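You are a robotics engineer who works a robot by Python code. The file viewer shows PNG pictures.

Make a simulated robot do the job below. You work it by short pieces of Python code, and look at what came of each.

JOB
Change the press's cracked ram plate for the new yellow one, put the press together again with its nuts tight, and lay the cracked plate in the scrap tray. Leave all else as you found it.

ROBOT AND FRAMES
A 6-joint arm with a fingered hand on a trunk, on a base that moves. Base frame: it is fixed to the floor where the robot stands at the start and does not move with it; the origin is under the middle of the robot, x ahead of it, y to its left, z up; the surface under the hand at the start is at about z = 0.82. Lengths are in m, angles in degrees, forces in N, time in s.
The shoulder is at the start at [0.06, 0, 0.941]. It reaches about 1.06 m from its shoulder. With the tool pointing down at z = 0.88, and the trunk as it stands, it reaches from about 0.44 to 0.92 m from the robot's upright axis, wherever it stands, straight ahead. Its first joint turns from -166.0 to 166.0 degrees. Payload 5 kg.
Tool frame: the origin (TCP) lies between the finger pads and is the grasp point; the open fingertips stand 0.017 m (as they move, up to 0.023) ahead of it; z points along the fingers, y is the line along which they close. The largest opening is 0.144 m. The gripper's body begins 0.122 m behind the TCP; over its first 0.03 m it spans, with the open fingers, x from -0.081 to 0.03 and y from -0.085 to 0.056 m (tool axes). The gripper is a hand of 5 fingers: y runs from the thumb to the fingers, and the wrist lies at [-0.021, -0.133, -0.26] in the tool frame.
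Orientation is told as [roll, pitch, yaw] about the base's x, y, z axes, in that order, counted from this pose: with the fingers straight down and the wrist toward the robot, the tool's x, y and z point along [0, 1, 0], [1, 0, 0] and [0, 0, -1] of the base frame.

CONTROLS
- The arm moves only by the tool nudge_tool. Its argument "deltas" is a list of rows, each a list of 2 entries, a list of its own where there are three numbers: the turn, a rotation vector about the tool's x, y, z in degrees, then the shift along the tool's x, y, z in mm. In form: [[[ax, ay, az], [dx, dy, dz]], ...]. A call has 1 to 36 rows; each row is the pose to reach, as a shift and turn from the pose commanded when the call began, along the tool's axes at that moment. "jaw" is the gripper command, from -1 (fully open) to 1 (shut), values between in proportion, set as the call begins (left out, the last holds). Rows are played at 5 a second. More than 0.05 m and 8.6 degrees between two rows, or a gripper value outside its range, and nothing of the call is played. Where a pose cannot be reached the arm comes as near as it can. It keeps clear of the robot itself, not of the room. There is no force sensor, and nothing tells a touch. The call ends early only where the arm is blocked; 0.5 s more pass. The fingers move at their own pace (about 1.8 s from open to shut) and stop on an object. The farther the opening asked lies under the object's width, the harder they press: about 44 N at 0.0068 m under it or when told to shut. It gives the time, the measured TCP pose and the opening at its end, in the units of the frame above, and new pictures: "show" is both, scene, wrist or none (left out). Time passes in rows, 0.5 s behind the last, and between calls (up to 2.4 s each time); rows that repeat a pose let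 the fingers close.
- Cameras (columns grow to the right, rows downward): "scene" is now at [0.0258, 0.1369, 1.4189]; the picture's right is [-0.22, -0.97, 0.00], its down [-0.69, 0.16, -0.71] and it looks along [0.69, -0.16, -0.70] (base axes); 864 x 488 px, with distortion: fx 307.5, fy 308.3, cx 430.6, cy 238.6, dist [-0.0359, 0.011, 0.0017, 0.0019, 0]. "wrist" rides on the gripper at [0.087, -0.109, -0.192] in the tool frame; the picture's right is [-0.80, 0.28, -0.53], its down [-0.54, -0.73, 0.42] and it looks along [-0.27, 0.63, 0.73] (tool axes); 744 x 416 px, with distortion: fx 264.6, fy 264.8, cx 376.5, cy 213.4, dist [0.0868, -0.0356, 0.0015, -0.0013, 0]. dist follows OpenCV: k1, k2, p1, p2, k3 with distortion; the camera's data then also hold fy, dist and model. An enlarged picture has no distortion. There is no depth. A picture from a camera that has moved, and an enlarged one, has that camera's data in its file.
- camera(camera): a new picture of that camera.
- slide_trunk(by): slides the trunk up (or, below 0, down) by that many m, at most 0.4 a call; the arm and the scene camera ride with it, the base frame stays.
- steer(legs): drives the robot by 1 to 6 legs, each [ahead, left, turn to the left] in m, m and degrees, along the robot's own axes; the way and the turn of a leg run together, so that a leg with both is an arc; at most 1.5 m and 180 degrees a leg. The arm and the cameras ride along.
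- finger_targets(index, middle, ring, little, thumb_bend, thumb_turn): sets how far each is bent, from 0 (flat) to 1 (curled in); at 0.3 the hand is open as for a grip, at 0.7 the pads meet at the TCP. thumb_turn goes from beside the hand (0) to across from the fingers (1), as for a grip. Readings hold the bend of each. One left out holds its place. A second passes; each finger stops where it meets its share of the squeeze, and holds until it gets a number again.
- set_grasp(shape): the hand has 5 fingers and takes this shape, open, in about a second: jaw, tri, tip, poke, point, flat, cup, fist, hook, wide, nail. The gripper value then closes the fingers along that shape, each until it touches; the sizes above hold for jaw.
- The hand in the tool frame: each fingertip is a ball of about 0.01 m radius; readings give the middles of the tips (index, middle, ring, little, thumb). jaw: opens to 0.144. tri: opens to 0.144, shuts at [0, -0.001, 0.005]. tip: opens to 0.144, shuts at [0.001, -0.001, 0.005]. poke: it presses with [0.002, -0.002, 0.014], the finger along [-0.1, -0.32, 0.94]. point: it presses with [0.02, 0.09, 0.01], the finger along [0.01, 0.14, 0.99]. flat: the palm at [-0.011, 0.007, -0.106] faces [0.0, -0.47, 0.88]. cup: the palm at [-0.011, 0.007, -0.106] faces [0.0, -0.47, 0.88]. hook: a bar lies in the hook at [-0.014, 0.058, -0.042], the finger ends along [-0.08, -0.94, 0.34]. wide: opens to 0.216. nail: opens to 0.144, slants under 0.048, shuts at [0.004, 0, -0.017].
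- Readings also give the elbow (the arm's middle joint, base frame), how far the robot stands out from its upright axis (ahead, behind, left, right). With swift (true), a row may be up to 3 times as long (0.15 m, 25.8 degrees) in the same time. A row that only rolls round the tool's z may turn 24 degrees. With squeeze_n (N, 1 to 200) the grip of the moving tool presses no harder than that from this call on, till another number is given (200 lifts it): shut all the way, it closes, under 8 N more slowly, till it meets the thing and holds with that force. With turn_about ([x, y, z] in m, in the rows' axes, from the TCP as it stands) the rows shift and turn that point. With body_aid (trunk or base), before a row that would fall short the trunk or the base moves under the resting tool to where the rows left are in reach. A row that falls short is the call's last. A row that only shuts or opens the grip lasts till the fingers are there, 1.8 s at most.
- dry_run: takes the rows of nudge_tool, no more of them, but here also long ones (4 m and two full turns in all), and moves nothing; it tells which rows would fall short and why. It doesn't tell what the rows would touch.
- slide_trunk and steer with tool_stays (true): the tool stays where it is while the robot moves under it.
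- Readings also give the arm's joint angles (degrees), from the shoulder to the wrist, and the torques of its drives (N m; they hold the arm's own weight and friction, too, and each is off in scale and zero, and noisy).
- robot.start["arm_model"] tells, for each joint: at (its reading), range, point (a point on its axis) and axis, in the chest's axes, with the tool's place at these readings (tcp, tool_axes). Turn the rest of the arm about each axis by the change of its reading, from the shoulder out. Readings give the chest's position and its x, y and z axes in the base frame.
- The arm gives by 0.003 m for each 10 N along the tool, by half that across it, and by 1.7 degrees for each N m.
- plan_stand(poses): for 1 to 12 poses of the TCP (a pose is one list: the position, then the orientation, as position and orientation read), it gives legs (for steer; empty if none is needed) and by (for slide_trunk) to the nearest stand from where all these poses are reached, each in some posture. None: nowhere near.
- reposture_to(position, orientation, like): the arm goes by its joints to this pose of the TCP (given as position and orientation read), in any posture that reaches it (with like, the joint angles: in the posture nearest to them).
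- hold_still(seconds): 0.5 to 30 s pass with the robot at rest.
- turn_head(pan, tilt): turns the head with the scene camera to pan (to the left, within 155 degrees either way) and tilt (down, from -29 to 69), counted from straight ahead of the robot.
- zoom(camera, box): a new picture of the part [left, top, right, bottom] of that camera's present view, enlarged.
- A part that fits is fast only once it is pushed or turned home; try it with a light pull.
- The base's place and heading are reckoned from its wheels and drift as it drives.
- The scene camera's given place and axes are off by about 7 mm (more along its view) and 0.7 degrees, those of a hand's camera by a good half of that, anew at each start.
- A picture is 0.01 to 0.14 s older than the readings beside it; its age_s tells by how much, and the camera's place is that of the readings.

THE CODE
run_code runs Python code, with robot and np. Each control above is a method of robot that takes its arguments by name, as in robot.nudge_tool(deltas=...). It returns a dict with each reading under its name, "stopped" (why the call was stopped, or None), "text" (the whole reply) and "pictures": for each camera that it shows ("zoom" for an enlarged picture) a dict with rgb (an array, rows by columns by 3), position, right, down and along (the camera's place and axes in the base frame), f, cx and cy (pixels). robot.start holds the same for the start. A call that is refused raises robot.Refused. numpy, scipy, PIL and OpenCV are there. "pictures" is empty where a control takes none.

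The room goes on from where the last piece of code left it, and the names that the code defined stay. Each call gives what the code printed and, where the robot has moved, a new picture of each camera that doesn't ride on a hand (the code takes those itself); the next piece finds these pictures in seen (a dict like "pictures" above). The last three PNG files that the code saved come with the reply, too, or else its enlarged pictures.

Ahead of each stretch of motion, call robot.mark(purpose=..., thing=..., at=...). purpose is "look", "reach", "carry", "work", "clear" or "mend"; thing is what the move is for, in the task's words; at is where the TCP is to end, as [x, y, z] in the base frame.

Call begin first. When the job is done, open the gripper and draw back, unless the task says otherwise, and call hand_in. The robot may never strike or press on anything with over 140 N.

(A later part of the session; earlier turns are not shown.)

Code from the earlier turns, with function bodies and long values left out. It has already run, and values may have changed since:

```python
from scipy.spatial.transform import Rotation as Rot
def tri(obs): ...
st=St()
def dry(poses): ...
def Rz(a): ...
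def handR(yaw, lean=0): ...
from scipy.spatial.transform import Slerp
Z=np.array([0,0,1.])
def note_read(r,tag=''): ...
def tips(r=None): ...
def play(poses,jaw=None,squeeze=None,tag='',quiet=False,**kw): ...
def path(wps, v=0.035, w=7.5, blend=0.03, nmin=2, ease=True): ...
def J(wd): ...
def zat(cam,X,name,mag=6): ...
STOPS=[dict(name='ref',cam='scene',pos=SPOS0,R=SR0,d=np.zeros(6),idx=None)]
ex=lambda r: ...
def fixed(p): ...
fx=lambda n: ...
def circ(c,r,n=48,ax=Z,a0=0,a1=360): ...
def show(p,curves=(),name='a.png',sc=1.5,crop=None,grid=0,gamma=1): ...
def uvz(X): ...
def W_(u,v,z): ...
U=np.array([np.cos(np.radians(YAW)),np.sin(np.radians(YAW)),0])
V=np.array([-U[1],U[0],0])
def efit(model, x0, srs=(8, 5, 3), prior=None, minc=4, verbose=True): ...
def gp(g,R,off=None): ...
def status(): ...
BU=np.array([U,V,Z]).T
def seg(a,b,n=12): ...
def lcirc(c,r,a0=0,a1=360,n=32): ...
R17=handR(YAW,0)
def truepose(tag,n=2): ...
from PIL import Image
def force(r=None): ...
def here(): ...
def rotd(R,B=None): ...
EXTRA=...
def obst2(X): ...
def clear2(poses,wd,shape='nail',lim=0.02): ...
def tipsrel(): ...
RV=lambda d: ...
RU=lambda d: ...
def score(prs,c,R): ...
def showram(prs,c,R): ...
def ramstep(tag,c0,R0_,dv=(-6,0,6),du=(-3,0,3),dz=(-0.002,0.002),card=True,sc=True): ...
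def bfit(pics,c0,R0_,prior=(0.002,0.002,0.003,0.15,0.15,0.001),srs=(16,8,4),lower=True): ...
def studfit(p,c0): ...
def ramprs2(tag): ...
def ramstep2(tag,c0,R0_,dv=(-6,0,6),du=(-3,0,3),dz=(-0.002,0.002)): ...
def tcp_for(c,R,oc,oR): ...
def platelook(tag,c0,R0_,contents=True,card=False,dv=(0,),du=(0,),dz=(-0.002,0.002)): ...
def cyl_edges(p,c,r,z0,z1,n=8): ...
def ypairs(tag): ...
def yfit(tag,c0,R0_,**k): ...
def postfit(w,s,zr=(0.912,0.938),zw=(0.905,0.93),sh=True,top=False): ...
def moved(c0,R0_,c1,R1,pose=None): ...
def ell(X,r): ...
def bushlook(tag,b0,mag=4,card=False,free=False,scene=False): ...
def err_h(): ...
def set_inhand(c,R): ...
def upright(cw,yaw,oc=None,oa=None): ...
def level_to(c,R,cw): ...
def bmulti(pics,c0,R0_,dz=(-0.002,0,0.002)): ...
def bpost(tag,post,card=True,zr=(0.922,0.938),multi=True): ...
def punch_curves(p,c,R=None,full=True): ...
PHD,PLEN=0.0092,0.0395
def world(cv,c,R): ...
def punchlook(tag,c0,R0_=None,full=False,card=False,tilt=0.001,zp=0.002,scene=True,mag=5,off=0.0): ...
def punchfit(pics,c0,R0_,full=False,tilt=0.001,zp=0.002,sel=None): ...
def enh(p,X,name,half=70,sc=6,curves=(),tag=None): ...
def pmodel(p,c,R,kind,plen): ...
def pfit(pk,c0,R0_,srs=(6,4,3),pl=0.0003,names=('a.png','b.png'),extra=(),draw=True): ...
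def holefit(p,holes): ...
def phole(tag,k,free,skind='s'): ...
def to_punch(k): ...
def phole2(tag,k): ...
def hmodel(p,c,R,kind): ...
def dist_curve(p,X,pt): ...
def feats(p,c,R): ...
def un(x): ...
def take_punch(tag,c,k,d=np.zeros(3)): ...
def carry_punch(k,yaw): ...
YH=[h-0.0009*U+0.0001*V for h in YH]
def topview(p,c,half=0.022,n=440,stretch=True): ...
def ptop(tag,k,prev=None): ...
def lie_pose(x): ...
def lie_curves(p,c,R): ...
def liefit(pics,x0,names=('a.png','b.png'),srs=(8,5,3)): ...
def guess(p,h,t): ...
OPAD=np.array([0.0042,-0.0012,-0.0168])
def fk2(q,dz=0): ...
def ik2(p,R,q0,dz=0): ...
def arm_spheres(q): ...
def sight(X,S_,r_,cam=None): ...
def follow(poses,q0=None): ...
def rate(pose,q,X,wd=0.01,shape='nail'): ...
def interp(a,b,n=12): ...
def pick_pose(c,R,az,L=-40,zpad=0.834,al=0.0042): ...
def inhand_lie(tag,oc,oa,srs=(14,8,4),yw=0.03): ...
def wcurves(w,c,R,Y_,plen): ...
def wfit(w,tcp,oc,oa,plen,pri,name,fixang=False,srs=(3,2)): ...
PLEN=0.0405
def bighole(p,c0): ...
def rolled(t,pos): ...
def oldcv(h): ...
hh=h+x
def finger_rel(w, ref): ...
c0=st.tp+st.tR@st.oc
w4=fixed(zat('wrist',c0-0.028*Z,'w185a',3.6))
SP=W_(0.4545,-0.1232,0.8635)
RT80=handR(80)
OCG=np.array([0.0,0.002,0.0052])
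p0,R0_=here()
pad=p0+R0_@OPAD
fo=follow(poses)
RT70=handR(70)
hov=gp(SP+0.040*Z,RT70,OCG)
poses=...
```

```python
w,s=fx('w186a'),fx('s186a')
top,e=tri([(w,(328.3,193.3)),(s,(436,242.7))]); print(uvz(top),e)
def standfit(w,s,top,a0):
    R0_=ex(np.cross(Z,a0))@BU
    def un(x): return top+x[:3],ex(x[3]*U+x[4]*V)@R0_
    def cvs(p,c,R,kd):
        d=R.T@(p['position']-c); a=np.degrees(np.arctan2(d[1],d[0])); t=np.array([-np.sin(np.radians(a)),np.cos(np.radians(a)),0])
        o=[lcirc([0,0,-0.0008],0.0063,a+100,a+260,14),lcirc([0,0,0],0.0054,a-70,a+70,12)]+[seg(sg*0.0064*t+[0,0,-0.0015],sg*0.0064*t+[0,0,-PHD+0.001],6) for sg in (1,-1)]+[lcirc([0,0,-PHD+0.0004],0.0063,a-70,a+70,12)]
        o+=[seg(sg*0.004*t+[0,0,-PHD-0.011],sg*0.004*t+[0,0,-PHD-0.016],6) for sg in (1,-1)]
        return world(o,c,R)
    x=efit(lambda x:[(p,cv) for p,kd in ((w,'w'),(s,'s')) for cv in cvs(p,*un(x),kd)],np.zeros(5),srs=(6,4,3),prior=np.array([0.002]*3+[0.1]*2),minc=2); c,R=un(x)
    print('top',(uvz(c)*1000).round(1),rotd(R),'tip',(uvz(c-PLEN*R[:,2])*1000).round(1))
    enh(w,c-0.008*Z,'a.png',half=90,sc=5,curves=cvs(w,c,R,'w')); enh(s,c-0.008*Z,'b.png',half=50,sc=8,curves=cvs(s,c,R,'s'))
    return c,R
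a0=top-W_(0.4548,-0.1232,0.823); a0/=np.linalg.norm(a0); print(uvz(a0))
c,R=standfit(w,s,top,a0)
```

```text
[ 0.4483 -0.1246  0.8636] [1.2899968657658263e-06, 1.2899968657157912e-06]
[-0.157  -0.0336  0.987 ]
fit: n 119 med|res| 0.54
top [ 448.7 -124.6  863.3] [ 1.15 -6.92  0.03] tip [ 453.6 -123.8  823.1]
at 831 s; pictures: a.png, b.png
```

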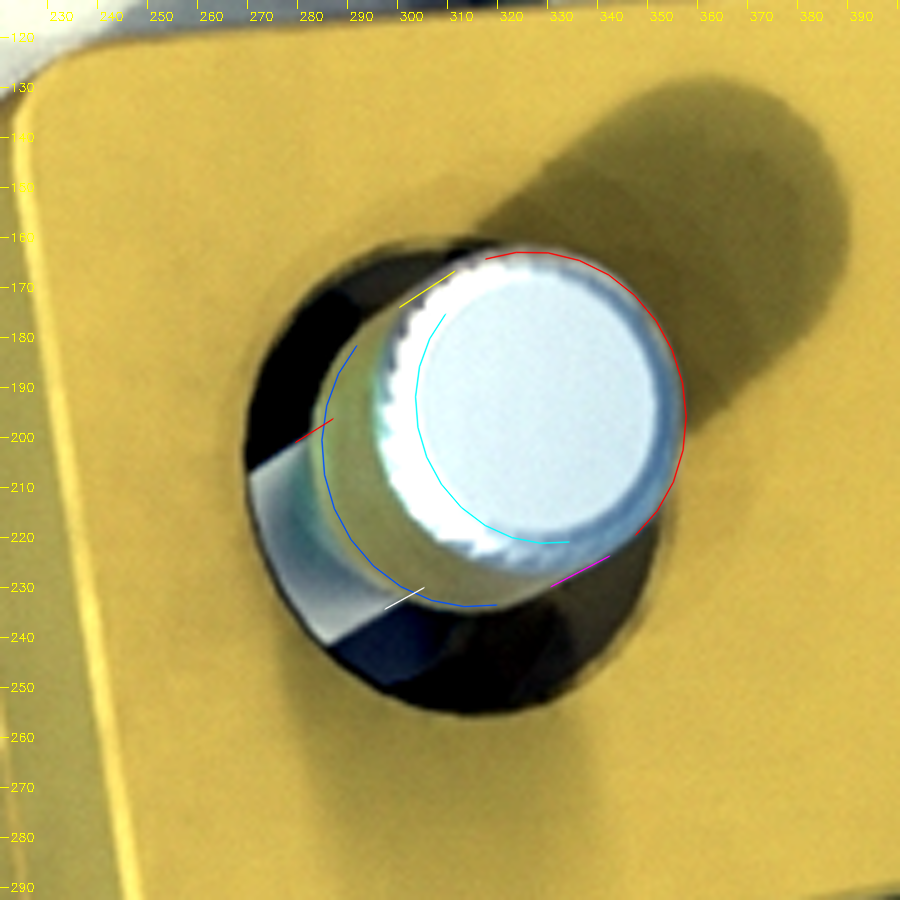

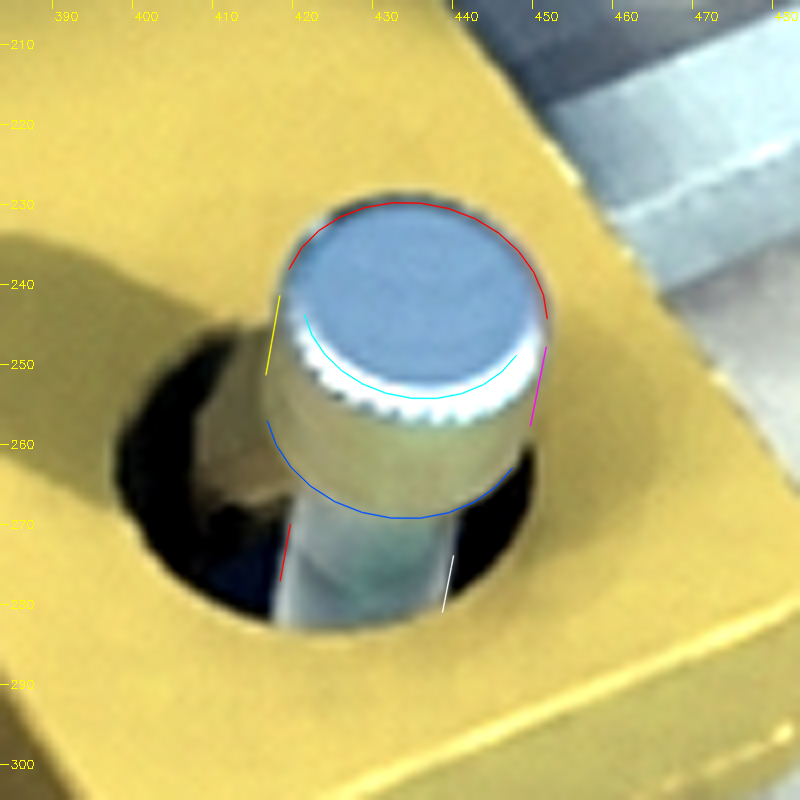

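```python
RTC=Rz(53)@RV(-2.0)@R17
print((RTC@np.array([0,0.024,0.0013]))*1000)
tgt=gp(W_(0.4530,-0.1238,0.8602),RTC,OCG); tgt=(tgt[0]+0.0012*U,tgt[1])
p0,R0_=here(); sl=Slerp([0,1],Rot.from_matrix(np.array([R0_,RTC])))
zs=[0.908,0.906,0.903,0.899,0.894,0.888,0.881,0.874,0.869,0.8663,tgt[0][2]]
poses=[(np.r_[(p0+(tgt[0]-p0)*min(1,(i+1)/4))[:2],z],sl(min(1,(i+1)/4)).as_matrix()) for i,z in enumerate(zs)]
print(tgt[0][2])
play(poses,jaw=J(0.021),squeeze=5,quiet=True); print(status(),force())
def cage():
    t=tips(); i,m,th=t[0],t[1],t[4]
    # circumcentre of the three pads
    a,b=i-th,m-th; n=np.cross(a,b); cc=th+(np.cross(n,a)*(b@b)+np.cross(b,n)*(a@a))/(2*n@n)
    return cc,np.linalg.norm(cc-th),n/np.linalg.norm(n)
st.tp,st.tR=st.mp.copy(),st.mR.copy(); print((tips()[[0,1,4]]*1000).round(1).tolist(),'cage centre',uvz(st.tp+st.tR@OCG))
w=fixed(zat('wrist',c,'w187a',5)); s=fixed(zat('scene',c,'s187a',6))
```

```text
[ 8.219  22.5815 -0.4616]
0.8653270333070943
t 834 err [-0.8 -1.2 -1.5] w 0.0209 tips [[12.4, 18.0, 5.1], [-0.3, -20.3, 3.8]] F uvz [ 0.7  1.  -3.7] M [ 0.28 -0.06  0.04]
[[12.4, 18.0, 5.1], [-11.6, 18.7, 5.4], [-0.3, -20.3, 3.8]] cage centre [ 0.4531 -0.1247  0.8587]
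at 833 s; pictures: scene, w187a.png, s187a.png
```

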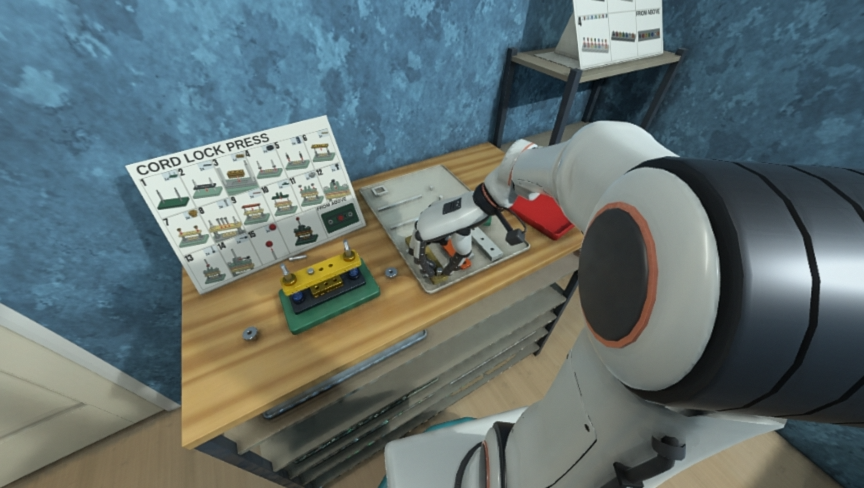

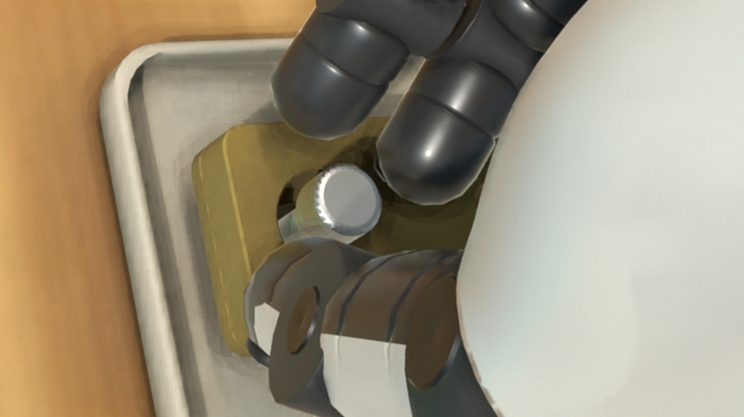

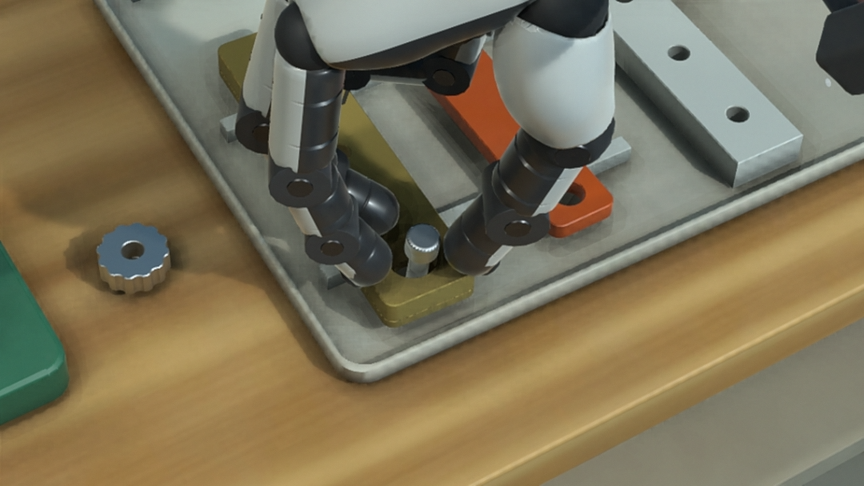

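```python
p0,R0_=here(); p1=p0+0.0008*Z+0.0005*V
play([(p1,R0_)]*2,jaw=J(0.0035),squeeze=5,quiet=True); print(status(),force())
st.tp,st.tR=st.mp.copy(),st.mR.copy(); cc,rr,n=cage(); print((tips()[[0,1,4]]*1000).round(1).tolist(),'cage',cc,rr,n,uvz(st.tp+st.tR@cc))
w=fixed(zat('wrist',c,'w188a',5)); s=fixed(zat('scene',c,'s188a',6))
```

```text
t 835 err [-1.4  1.2  0.1] w 0.0043 tips [[12.1, 12.9, 6.3], [1.5, -13.1, 4.2]] F uvz [ 0.6  1.3 -4.2] M [ 0.19 -0.22 -0.06]
[[12.1, 12.9, 6.3], [-11.9, 12.1, 5.9], [1.5, -13.1, 4.2]] cage [0.0004 0.0025 0.0054] 0.01566008573891934 [-0.0141 -0.0748  0.9971] [ 0.4532 -0.1211  0.8609]
at 835 s; pictures: scene, w188a.png, s188a.png
```

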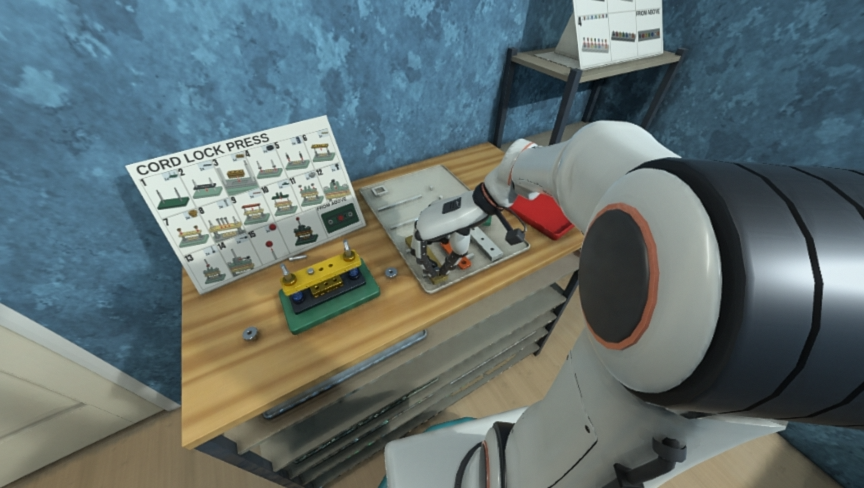

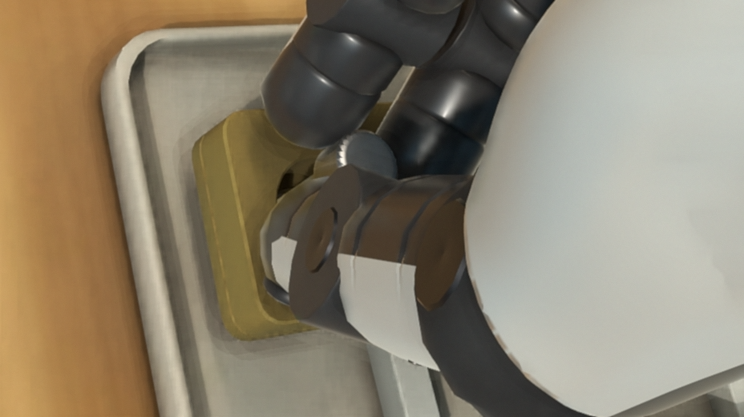

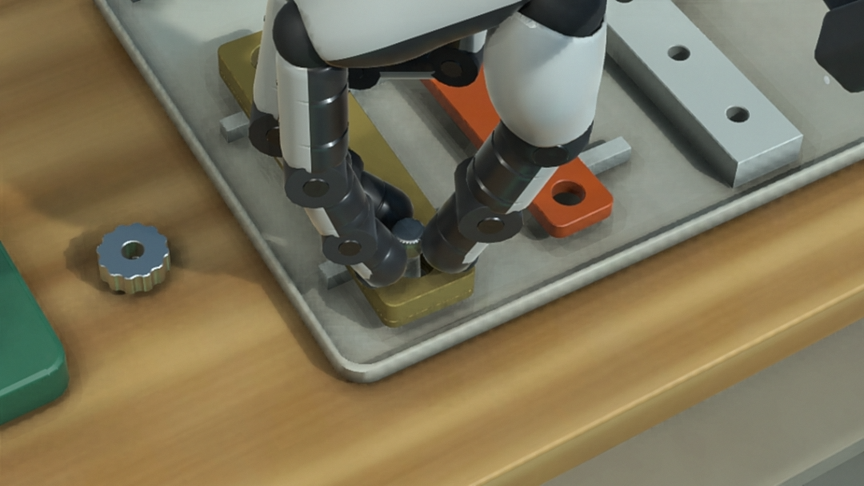

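```python
p0,R0_=here()
robot.mark(purpose='carry',thing='third punch',at=list(map(float,YH[2]+0.035*Z)))
play([(p0+dz*Z,R0_) for dz in (0.001,0.004,0.009,0.016,0.024,0.032,0.038)],quiet=True); print(status(),force())
st.tp,st.tR=st.mp.copy(),st.mR.copy(); cc,rr,n=cage(); print((tips()[[0,1,4]]*1000).round(1).tolist(),'cage',cc,rr,n,uvz(st.tp+st.tR@cc))
c0=st.tp+st.tR@cc+0.003*Z
w=fixed(zat('wrist',c0-0.015*Z,'w189a',4.5)); s=fixed(zat('scene',c0-0.015*Z,'s189a',6))
enh(w,c0-0.02*Z,'a.png',half=115,sc=4,curves=pmodel(w,c0,BU,'w',PLEN)); enh(s,c0-0.02*Z,'b.png',half=75,sc=6,curves=pmodel(s,c0,BU,'s',PLEN))
```

```text
t 837 err [-1.8 -0.3  1.5] w 0.0047 tips [[12.4, 12.0, 5.3], [1.5, -13.1, 4.2]] F uvz [ 1.2  1.3 -3. ] M [ 0.01 -0.14 -0.06]
[[12.4, 12.0, 5.3], [-12.9, 11.9, 5.0], [1.5, -13.1, 4.2]] cage [-0.0002  0.0026  0.0048] 0.015760962276877576 [-0.0117 -0.0387  0.9992] [ 0.4529 -0.1228  0.9009]
at 837 s; pictures: scene, s189a.png, a.png, b.png
```

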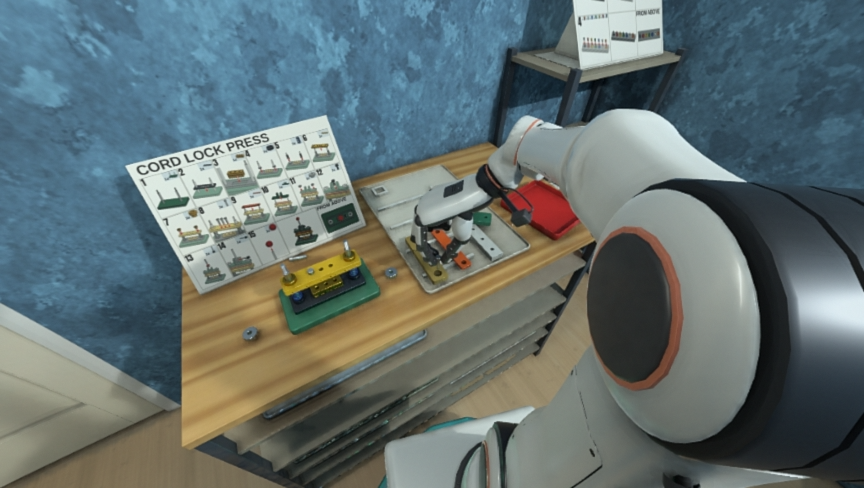

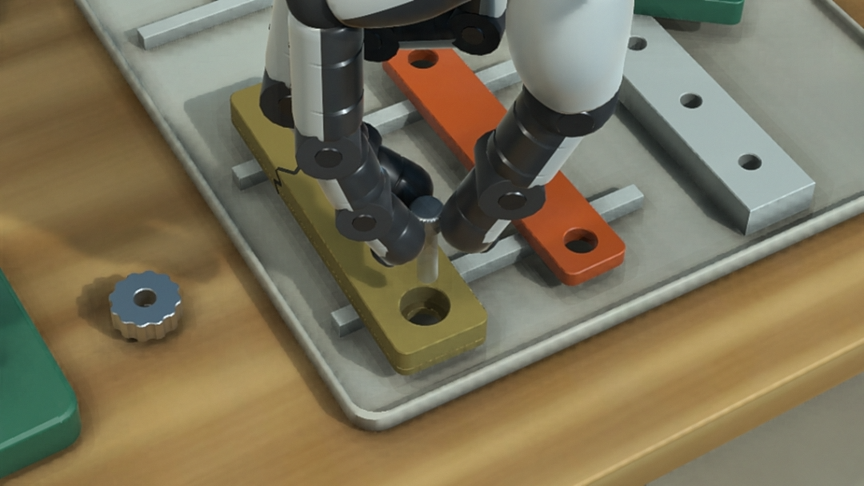

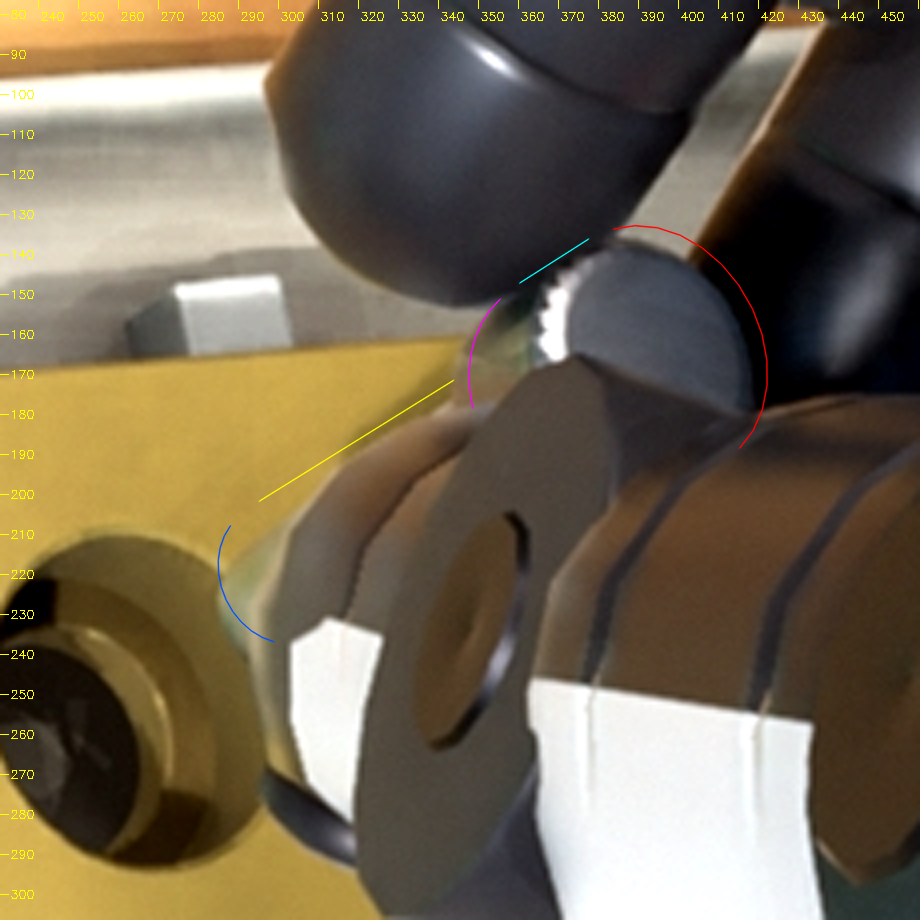

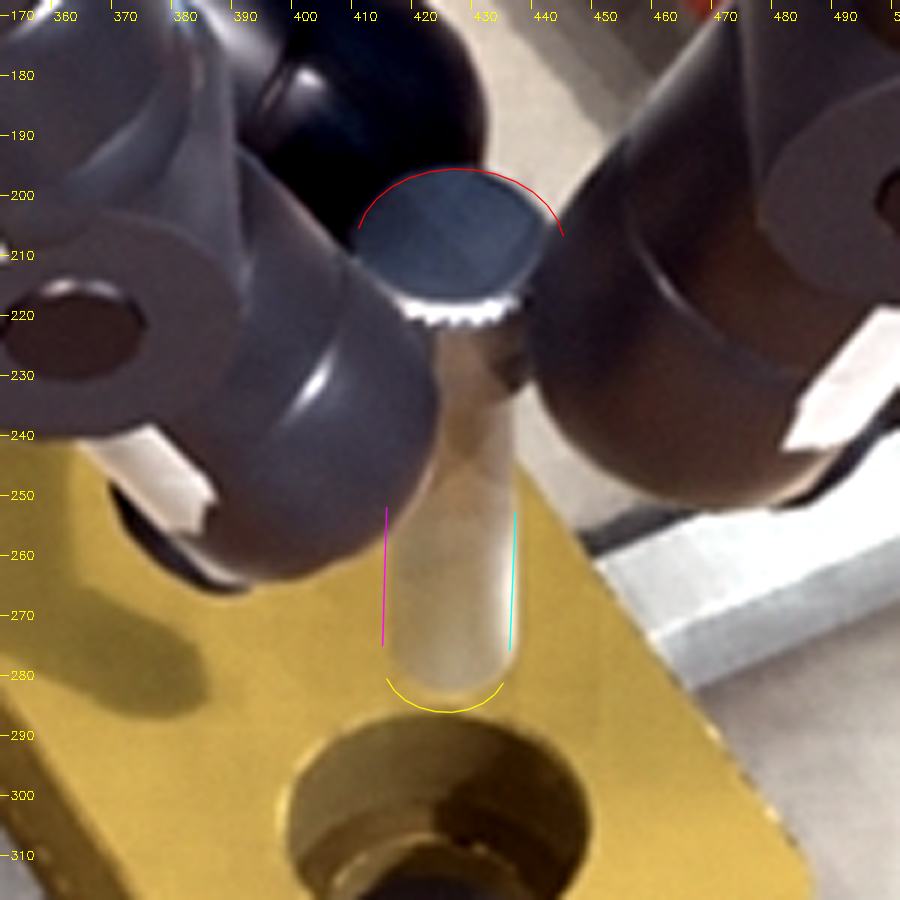

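```python
_pm=pmodel
def pmodel(p,c,R,kind,plen):
    if kind not in ('wt','st'): return _pm(p,c,R,kind,plen)
    d=R.T@(p['position']-c); a=np.degrees(np.arctan2(d[1],d[0])); t=np.array([-np.sin(np.radians(a)),np.cos(np.radians(a)),0])
    if kind=='wt':
        o=[lcirc([0,0,-0.0008],0.0063,a+180,a+260,10),lcirc([0,0,-PHD+0.0004],0.0063,a-80,a-35,6),lcirc([0,0,0],0.0052,a-85,a-20,8),
           seg(-0.004*t+[0,0,-plen+0.009],-0.004*t+[0,0,-plen+0.002],8),lcirc([0,0,-plen+0.0004],0.0039,a-70,a-10,8)]
    else:
        o=[lcirc([0,0,-0.0008],0.0063,a+125,a+235,12),lcirc([0,0,0],0.0052,a-35,a+35,8)]+[seg(sg*0.004*t+[0,0,-plen+0.012],sg*0.004*t+[0,0,-plen+0.002],10) for sg in (1,-1)]+[lcirc([0,0,-plen+0.0004],0.0039,a-70,a+70,10)]
    return world(o,c,R)
def pfit(pk,c0,R0_,srs=(6,4,3),pl=0.0003,names=('a.png','b.png'),extra=(),draw=True):
    def un(x): return c0+x[:3],ex(x[3]*U+x[4]*V)@R0_,PLEN+x[5]
    def model(x):
        c,R,l=un(x); return [(p,cv) for p,k in pk for cv in pmodel(p,c,R,k,l)]
    x=efit(model,np.zeros(6),srs=srs,prior=np.array([0.002,0.002,0.002,0.06,0.06,pl]),minc=1.2); c,R,l=un(x)
    print(' top',(uvz(c)*1000).round(1),rotd(R),'len %.1f'%(l*1000),'tip',(uvz(c-l*R[:,2])*1000).round(1))
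    if draw:
        for (p,k),n in zip(pk,names): enh(p,c-0.024*R[:,2],n,half=115 if k[0]=='w' else 75,sc=4 if k[0]=='w' else 6,curves=pmodel(p,c,R,k,l)+list(extra))
    return c,R,l
R0_=ex(np.radians(-2)*U+np.radians(-2.5)*V)@BU
c,R,l=pfit([(w,'wt'),(s,'st')],c0-0.0003*U-0.0005*Z,R0_,srs=(5,4,3),pl=0.00003); set_inhand(c,R); print(st.oc,st.oa)
```

```text
fit: n 90 med|res| 0.45
 top [ 453.3 -122.8  901.9] [-2.03 -1.17  0.02] len 40.5 tip [ 454.1 -124.3  861.4]
[-0.0005  0.0028  0.0038] [ 0.0412  0.0472 -0.998 ]
at 837 s; pictures: a.png, b.png
```

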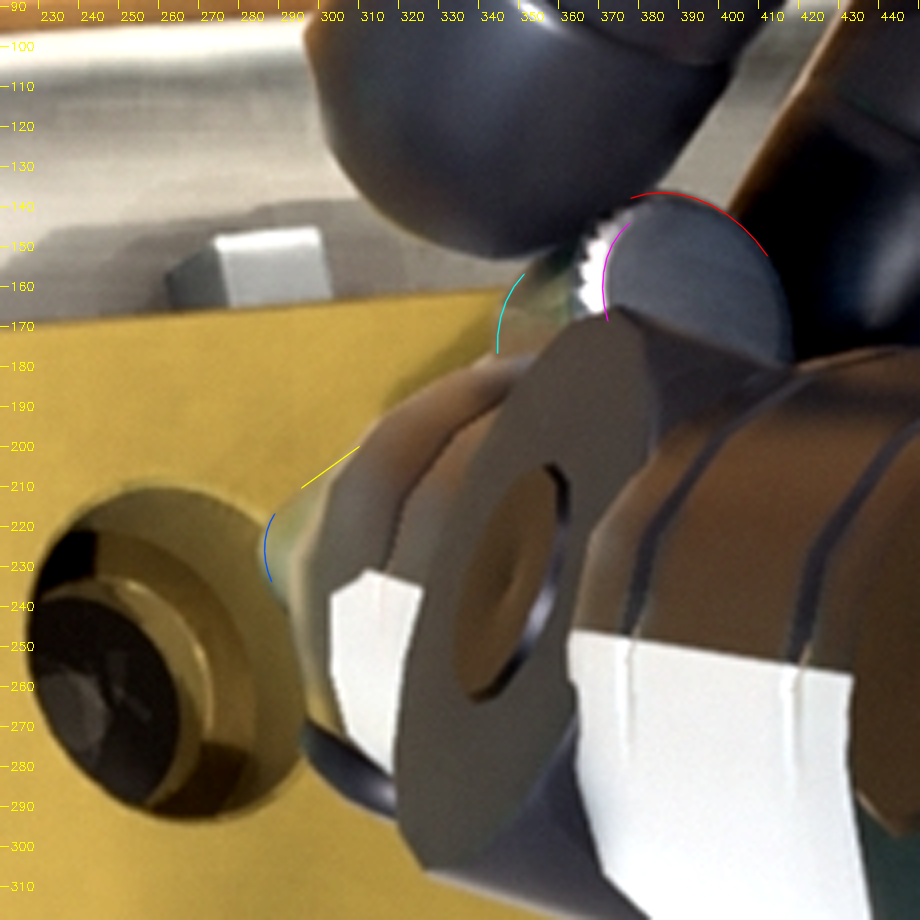

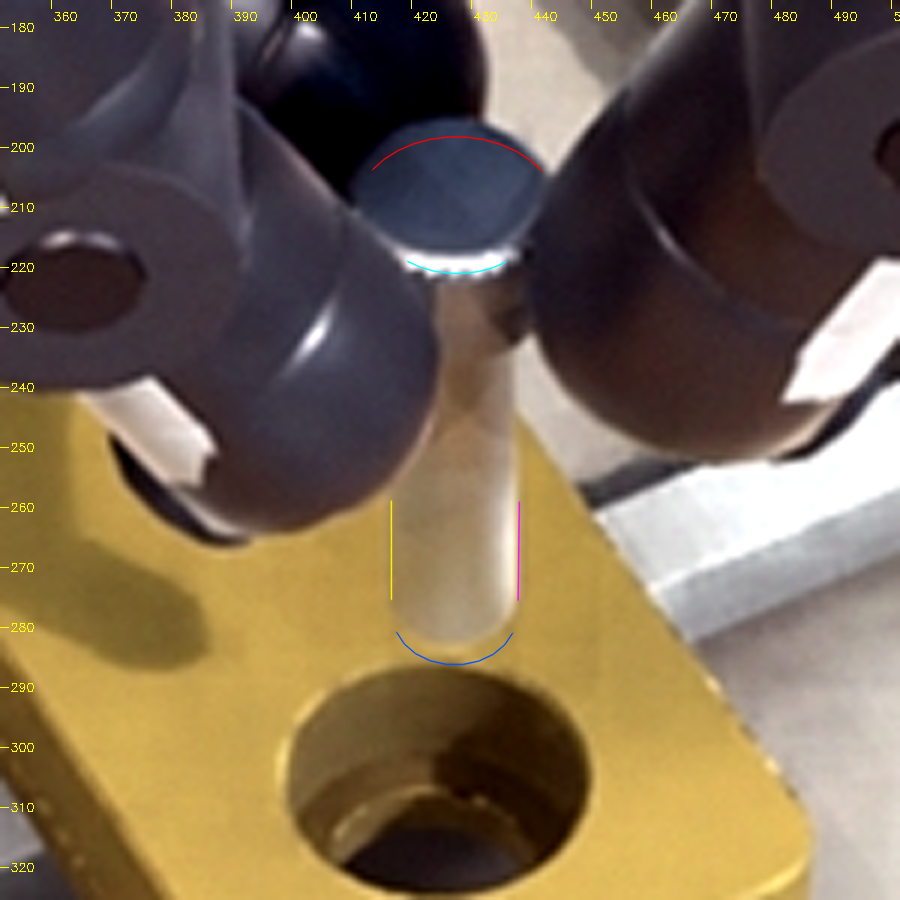

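```python
pads=[st.tp+st.tR@t for t in tips()[[0,1,4]]]
def ball(p,X,r=0.01):
    d=X-p['position']; d/=np.linalg.norm(d); a=np.cross(d,Z); a/=np.linalg.norm(a); b=np.cross(d,a); t=np.linspace(0,2*np.pi,40)
    return X+r*(np.cos(t)[:,None]*a+np.sin(t)[:,None]*b)
cc_w=st.tp+st.tR@cc
enh(s,c-0.01*Z,'b.png',half=75,sc=6,curves=[ball(s,X_) for X_ in pads]+[circ(cc_w+0.0035*Z,0.0058)])
enh(w,c-0.01*Z,'a.png',half=130,sc=3.5,curves=[ball(w,X_) for X_ in pads]+[circ(cc_w+0.0035*Z,0.0058)])
```

```text
at 837 s; pictures: b.png, a.png
```

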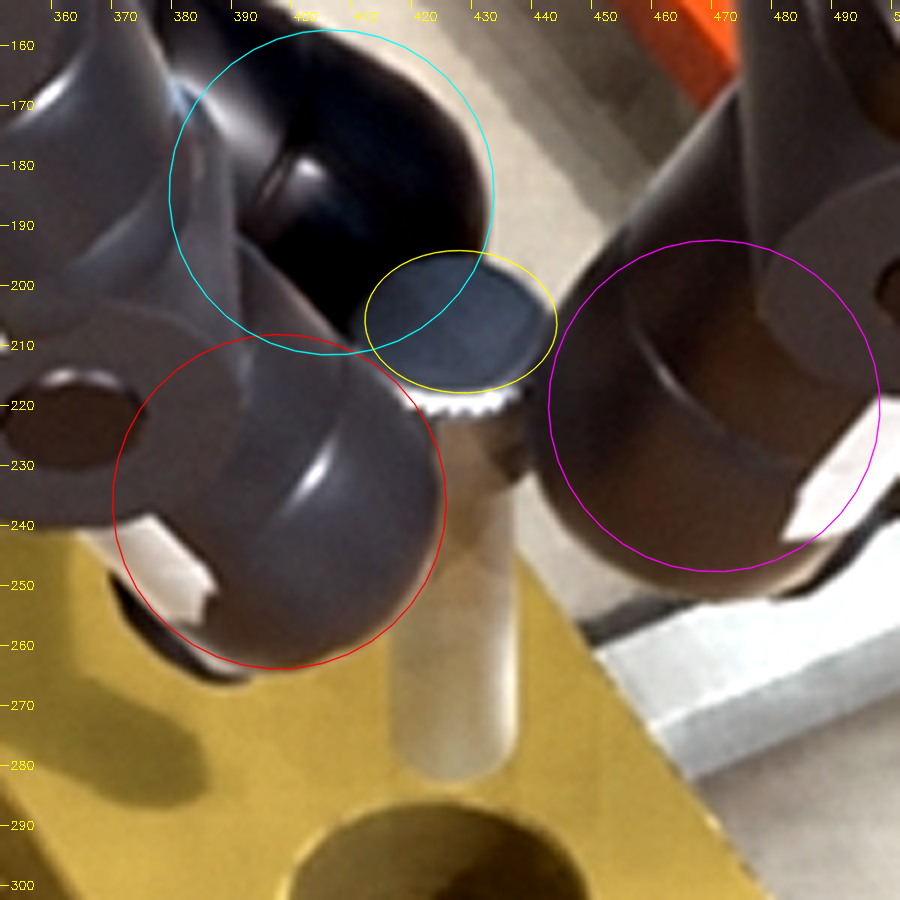

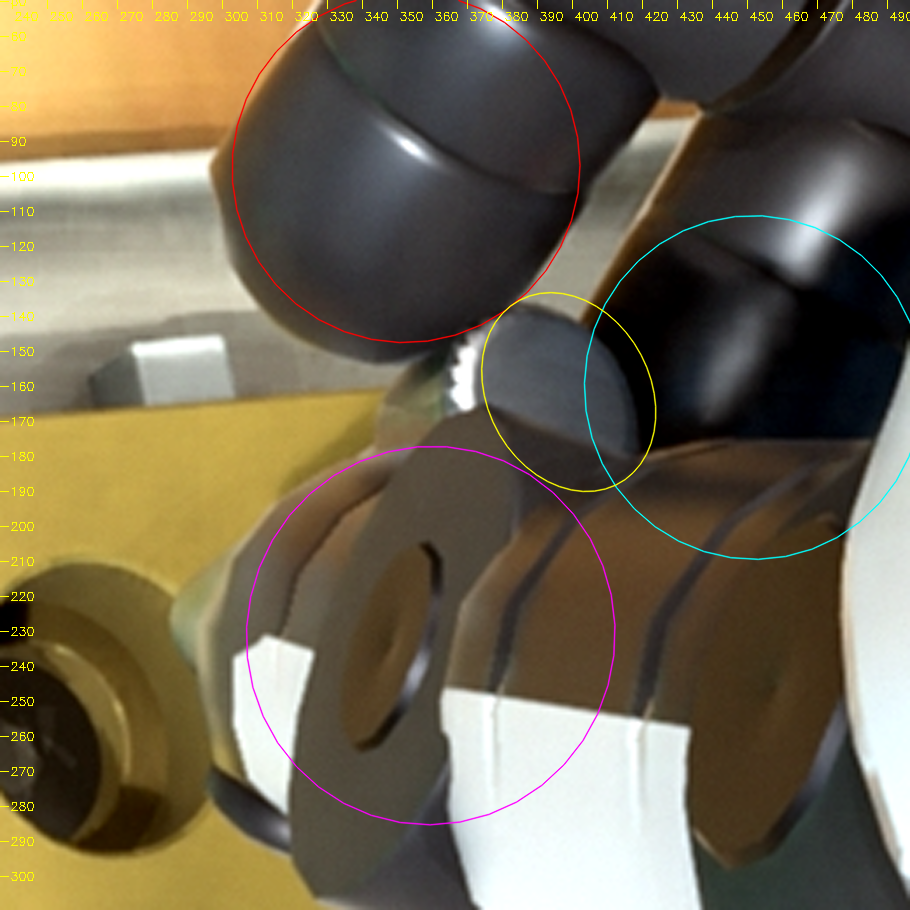

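```python
import inspect
print(status()); print(cage()); print(st.oc,st.oa); print([ (uvz(h)*1000).round(1) for h in YH]); print(EXTRA)
print(st.r['text'])
```

```text
t 837 err [-1.8 -0.3  1.5] w 0.0047 tips [[12.4, 12.0, 5.3], [1.5, -13.1, 4.2]]
(array([-0.0002,  0.0026,  0.0048]), np.float64(0.015760962276877576), array([-0.0117, -0.0387,  0.9992]))
[-0.0005  0.0028  0.0038] [ 0.0412  0.0472 -0.998 ]
[array([533.6, 128.7, 914.9]), array([533.8, 108.8, 915.1]), array([534. ,  88.9, 915.3])]
{'nutL': ('cap', [0.521, 0.2786, 0.822], [0.521, 0.2786, 0.823], 0.0165), 'nutR': ('cap', [0.5206, -0.0347, 0.822], [0.5206, -0.0347, 0.823], 0.0165), 'bushL': ('cap', [np.float64(0.5334620343005773), np.float64(0.17123492409295274), 0.9105], [np.float64(0.5334620343005773), np.float64(0.17123492409295274), 0.911], 0.0155), 'bushR': ('cap', [np.float64(0.5356717467436483), np.float64(0.047434924092952746), 0.9105], [np.float64(0.5356717467436483), np.float64(0.047434924092952746), 0.911], 0.0155)}
clock: 837.0
position: [0.4679, 0.0125, 0.9056]
orientation: [0.2, -1.8, 69.6]
width: 0.0047
shape: tri
bend: [0.69, 0.69, 1.0, 1.0, 0.69, 1.0]
fingertips: [[0.0124, 0.012, 0.0053], [-0.0129, 0.0119, 0.005], [-0.0346, -0.008, -0.0873], [-0.0515, -0.0095, -0.0947], [0.0015, -0.0131, 0.0042]]
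joint angles: [18.7, -4.8, 0.0, 119.3, 17.8, 83.2, -128.7]
joint torques: [0.65, -20.79, 0.45, -21.85, 2.84, 1.16, 0.03]
elbow: [0.0702, -0.0028, 1.2968]
joints allow a turn about the tool's z of: [60.0, -40.0]
trunk travel left (down, up): [-0.35, 0.24]
robot x, y, heading: [0.0004, -0.0002, 0.0]
stands out: [0.561, 0.319, 0.319, 0.319]
chest position: [0.0002, -0.0002, 0.9399]
chest axes: [[1.0, 0.0, -0.0005], [0.0, 1.0, -0.0003], [0.0005, 0.0003, 1.0]]
head pan, tilt: [-12.9, 44.6]
at 837 s; pictures: none, as the robot has not moved
```

```python
st.oc=np.array([-0.0005,0.0028,0.0028])
def carry2(k,yaw,h=0.004):
    tg=upright(YH[k]+(PLEN+h)*Z,yaw); tg=(tg[0]+0.0010*U+0.0003*V,tg[1]); vk=uvz(YH[k])[1]
    mid=upright(W_(0.475,-0.04,1.0),yaw); mid2=upright(W_(0.505,vk-0.02,1.012),yaw)
    return path([(st.p+0.02*Z,st.R),mid,mid2,(tg[0]+0.022*Z,tg[1]),tg],v=0.026,w=5,blend=0.018)
ps=carry2(2,70)
print(len(ps),clear2(ps,0.0047,'tri'))
for p,R in ps:
    tip=p+R@st.oc-PLEN*(R@st.oa); print((uvz(tip)*1000).round(0),{n:round(float(d[0])*1000) for n,d in obst2(tip[None]).items() if d[0]<0.02})
print(dry(ps))
for yw in (60,70,80):
  for dz in (0,-0.008,-0.012):
    tg=upright(YH[2]+(PLEN+dz)*Z,yw); print(yw,dz,clear2([tg],0.0047,'tri'),clear2([tg],0.021,'tri'))
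```

```text
15 {'studR': (13, 14), 'postR': (20, 14)}
[ 456. -124.  869.] {}
[ 457. -119.  883.] {}
[ 461. -103.  901.] {}
[465. -85. 917.] {}
[469. -68. 934.] {}
[473. -50. 950.] {}
[478. -29. 960.] {}
[484.  -6. 963.] {}
[491.  18. 966.] {}
[497.  41. 968.] {}
[505.  63. 969.] {}
[518.  78. 959.] {}
[531.  86. 942.] {'punch': 18}
[535.  89. 928.] {'stack': 12, 'punch': 4}
[535.  89. 919.] {'stack': 3, 'punch': -3}
every row is in reach
fingertips at the last pose, as now bent (base frame): [[0.476, 0.255, 0.958], [0.499, 0.246, 0.957], [0.515, 0.214, 1.048], [0.53, 0.206, 1.055], [0.477, 0.227, 0.958]]
60 0 {'studR': (16, 0), 'postR': (20, 0), 'punch': (19, 0)} {'studR': (15, 0), 'postR': (18, 0)}
60 -0.008 {'stack': (18, 0), 'studR': (13, 0), 'postR': (17, 0), 'punch': (11, 0)} {'stack': (18, 0), 'studR': (15, 0), 'postR': (15, 0), 'punch': (12, 0), 'bushR': (20, 0)}
60 -0.012 {'stack': (14, 0), 'studR': (13, 0), 'postR': (16, 0), 'punch': (7, 0), 'bushR': (19, 0)} {'stack': (14, 0), 'studR': (15, 0), 'postR': (14, 0), 'punch': (8, 0), 'bushR': (17, 0)}
70 0 {'studR': (11, 0), 'postR': (18, 0), 'punch': (19, 0)} {'studR': (10, 0), 'postR': (14, 0)}
70 -0.008 {'stack': (18, 0), 'studR': (8, 0), 'postR': (15, 0), 'punch': (11, 0), 'bushR': (20, 0)} {'stack': (18, 0), 'studR': (9, 0), 'postR': (11, 0), 'punch': (12, 0), 'bushR': (17, 0)}
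70 -0.012 {'stack': (14, 0), 'studR': (7, 0), 'postR': (13, 0), 'punch': (7, 0), 'bushR': (17, 0)} {'stack': (14, 0), 'studR': (8, 0), 'postR': (10, 0), 'punch': (8, 0), 'bushR': (14, 0)}
80 0 {'studR': (7, 0), 'postR': (16, 0), 'punch': (19, 0)} {'studR': (5, 0), 'postR': (11, 0)}
80 -0.008 {'stack': (18, 0), 'studR': (3, 0), 'postR': (12, 0), 'punch': (11, 0), 'bushR': (18, 0)} {'stack': (18, 0), 'studR': (2, 0), 'postR': (8, 0), 'punch': (12, 0), 'bushR': (15, 0)}
80 -0.012 {'stack': (14, 0), 'studR': (2, 0), 'postR': (10, 0), 'punch': (7, 0), 'bushR': (15, 0)} {'stack': (14, 0), 'studR': (1, 0), 'postR': (7, 0), 'punch': (8, 0), 'bushR': (12, 0)}
at 837 s; pictures: scene
```

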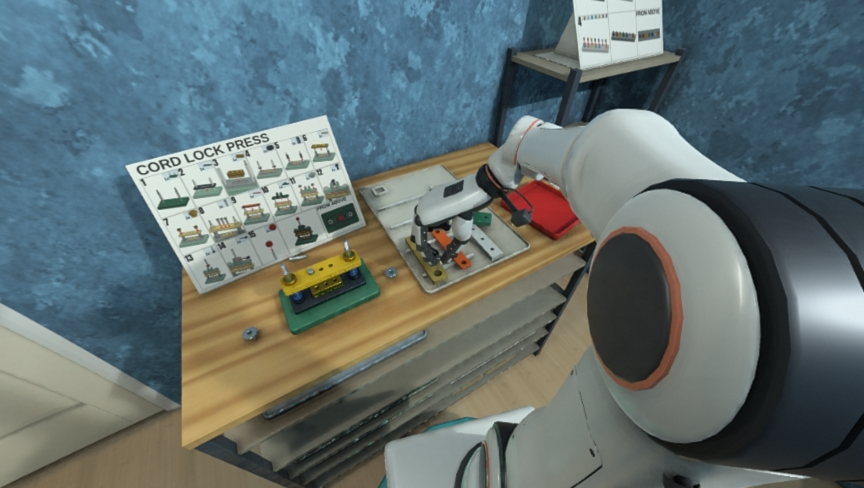

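```python
robot.mark(purpose='carry',thing='punch into the yellow ram plate',at=[float(x) for x in upright(YH[2]+(PLEN-0.008)*Z,70)[0]])
r=play(ps); print(status(),cage(),force())
truepose('190')
c0=st.tp+st.tR@st.oc; a=st.tR@st.oa; R0_=ex(np.cross(Z,a))@BU
w=fixed(zat('wrist',c0-0.03*Z,'w190a',4.5)); s=fixed(zat('scene',c0-0.03*Z,'s190a',6))
print(' predicted tip - hole',(uvz(c0-PLEN*a-YH[2])*1000).round(1))
ex_=[circ(h,0.0049) for h in YH]
c,R,l=pfit([(w,'wt'),(s,'st')],c0,R0_,extra=ex_)
print(' fitted tip - hole',(uvz(c-l*R[:,2]-YH[2])*1000).round(1))
Image.fromarray(np.hstack([topview(p,YH[2],half=0.015,n=540) for p in (w,s)])).save('c.png')
```

```text
t 840.4 pos [0.4829, 0.2408, 0.961] ori [2.3, -2.4, 69.6] w 0.0037 | err mm [-1.3  1.7 -1.5] deg [-0.31  0.05 -0.35] stopped: None
t 840 err [-1.3  1.7 -1.5] w 0.0037 tips [[11.9, 12.3, 6.5], [0.3, -12.7, 4.3]] (array([0.0004, 0.0024, 0.0056]), np.float64(0.015183036119815635), array([-0.0048, -0.0855,  0.9963])) F uvz [-0.2  0.1 -1.3] M [0.   0.16 0.05]
true-cmd uvz mm [ 179.7  -57.3 -306. ] z 0.6565
 predicted tip - hole [ 169.7  -30.  -289.6]
fit: n 44 med|res| 0.42
 top [714.7  32.6 656.4] [40.11 11.39  0.86] len 40.3 tip [707.2  58.4 626.3]
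 fitted tip - hole [ 173.2  -30.5 -289. ]
code260:6: RuntimeWarning: invalid value encountered in divide
  g=im[...,:2].mean(-1); lo,hi=np.percentile(g,12),np.percentile(g,97); im=np.clip((im-lo*0.8)/(hi-lo*0.8)*255,0,255)
code260:7: RuntimeWarning: invalid value encountered in cast
  im=np.ascontiguousarray(im.astype(np.uint8)); k=n/(2*half)
at 840 s; pictures: scene, a.png, b.png, c.png
```

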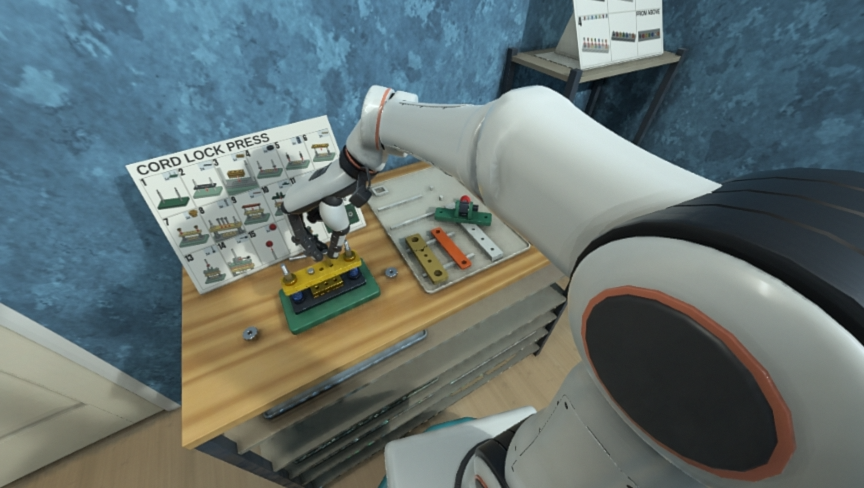

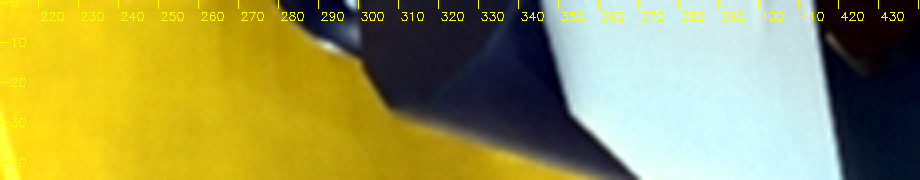

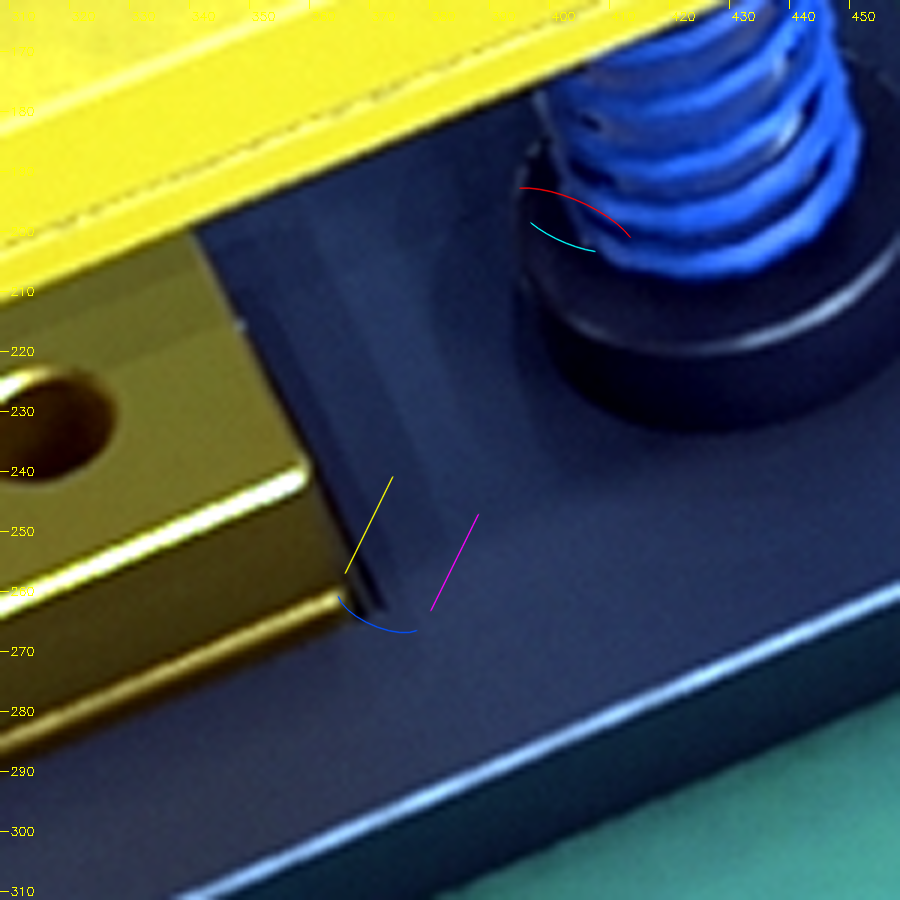

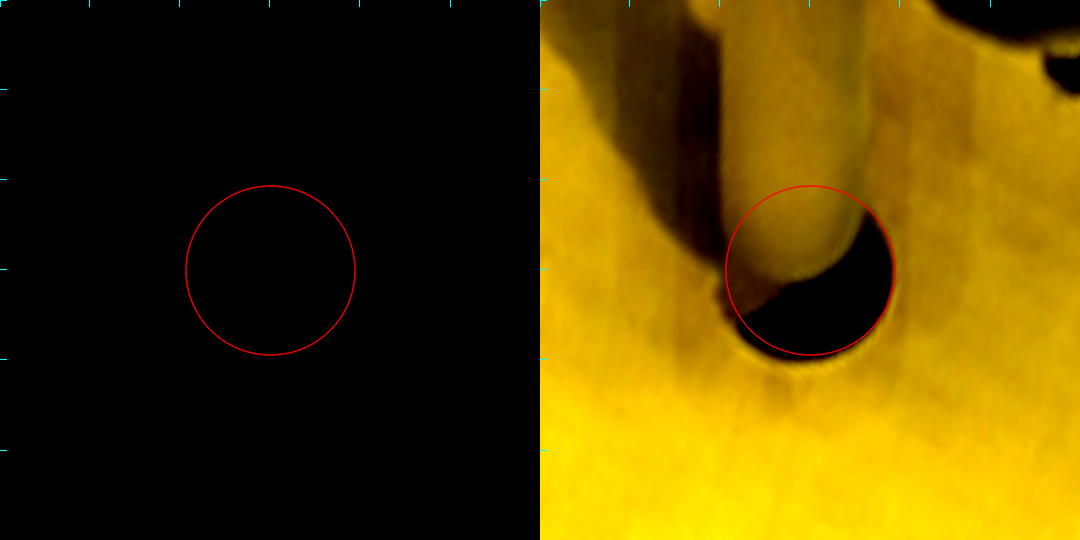

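```python
print(STOPS[-1]['name'] if 'name' in STOPS[-1] else STOPS[-1].keys(), len(STOPS))
STOPS.pop()
truepose('190b',4)
if np.linalg.norm(st.tp-st.p)>0.006:
    STOPS.pop(); st.tp,st.tR=st.mp.copy(),st.mR.copy(); print('using measured')
c0=st.tp+st.tR@st.oc; a=st.tR@st.oa; R0_=ex(np.cross(Z,a))@BU
w=fixed(zat('wrist',c0-0.025*Z,'w190a',4.5)); s=fixed(zat('scene',c0-0.025*Z,'s190a',6))
print(' predicted tip - hole',(uvz(c0-PLEN*a-YH[2])*1000).round(1))
c,R,l=pfit([(w,'wt'),(s,'st')],c0,R0_,extra=ex_)
print(' fitted tip - hole',(uvz(c-l*R[:,2]-YH[2])*1000).round(1))
Image.fromarray(np.hstack([topview(p,YH[2],half=0.015,n=540) for p in (w,s)])).save('c.png')
```

```text
w190 170
true-cmd uvz mm [ 179.7  -57.3 -306. ] z 0.6565
using measured
 predicted tip - hole [0.2 2.1 2.5]
fit: n 94 med|res| 0.19
 top [533.   91.9 959.9] [-2.53  0.8  -0.  ] len 39.9 tip [532.5  90.1 920. ]
 fitted tip - hole [-1.5  1.2  4.7]
at 840 s; pictures: a.png, b.png, c.png
```

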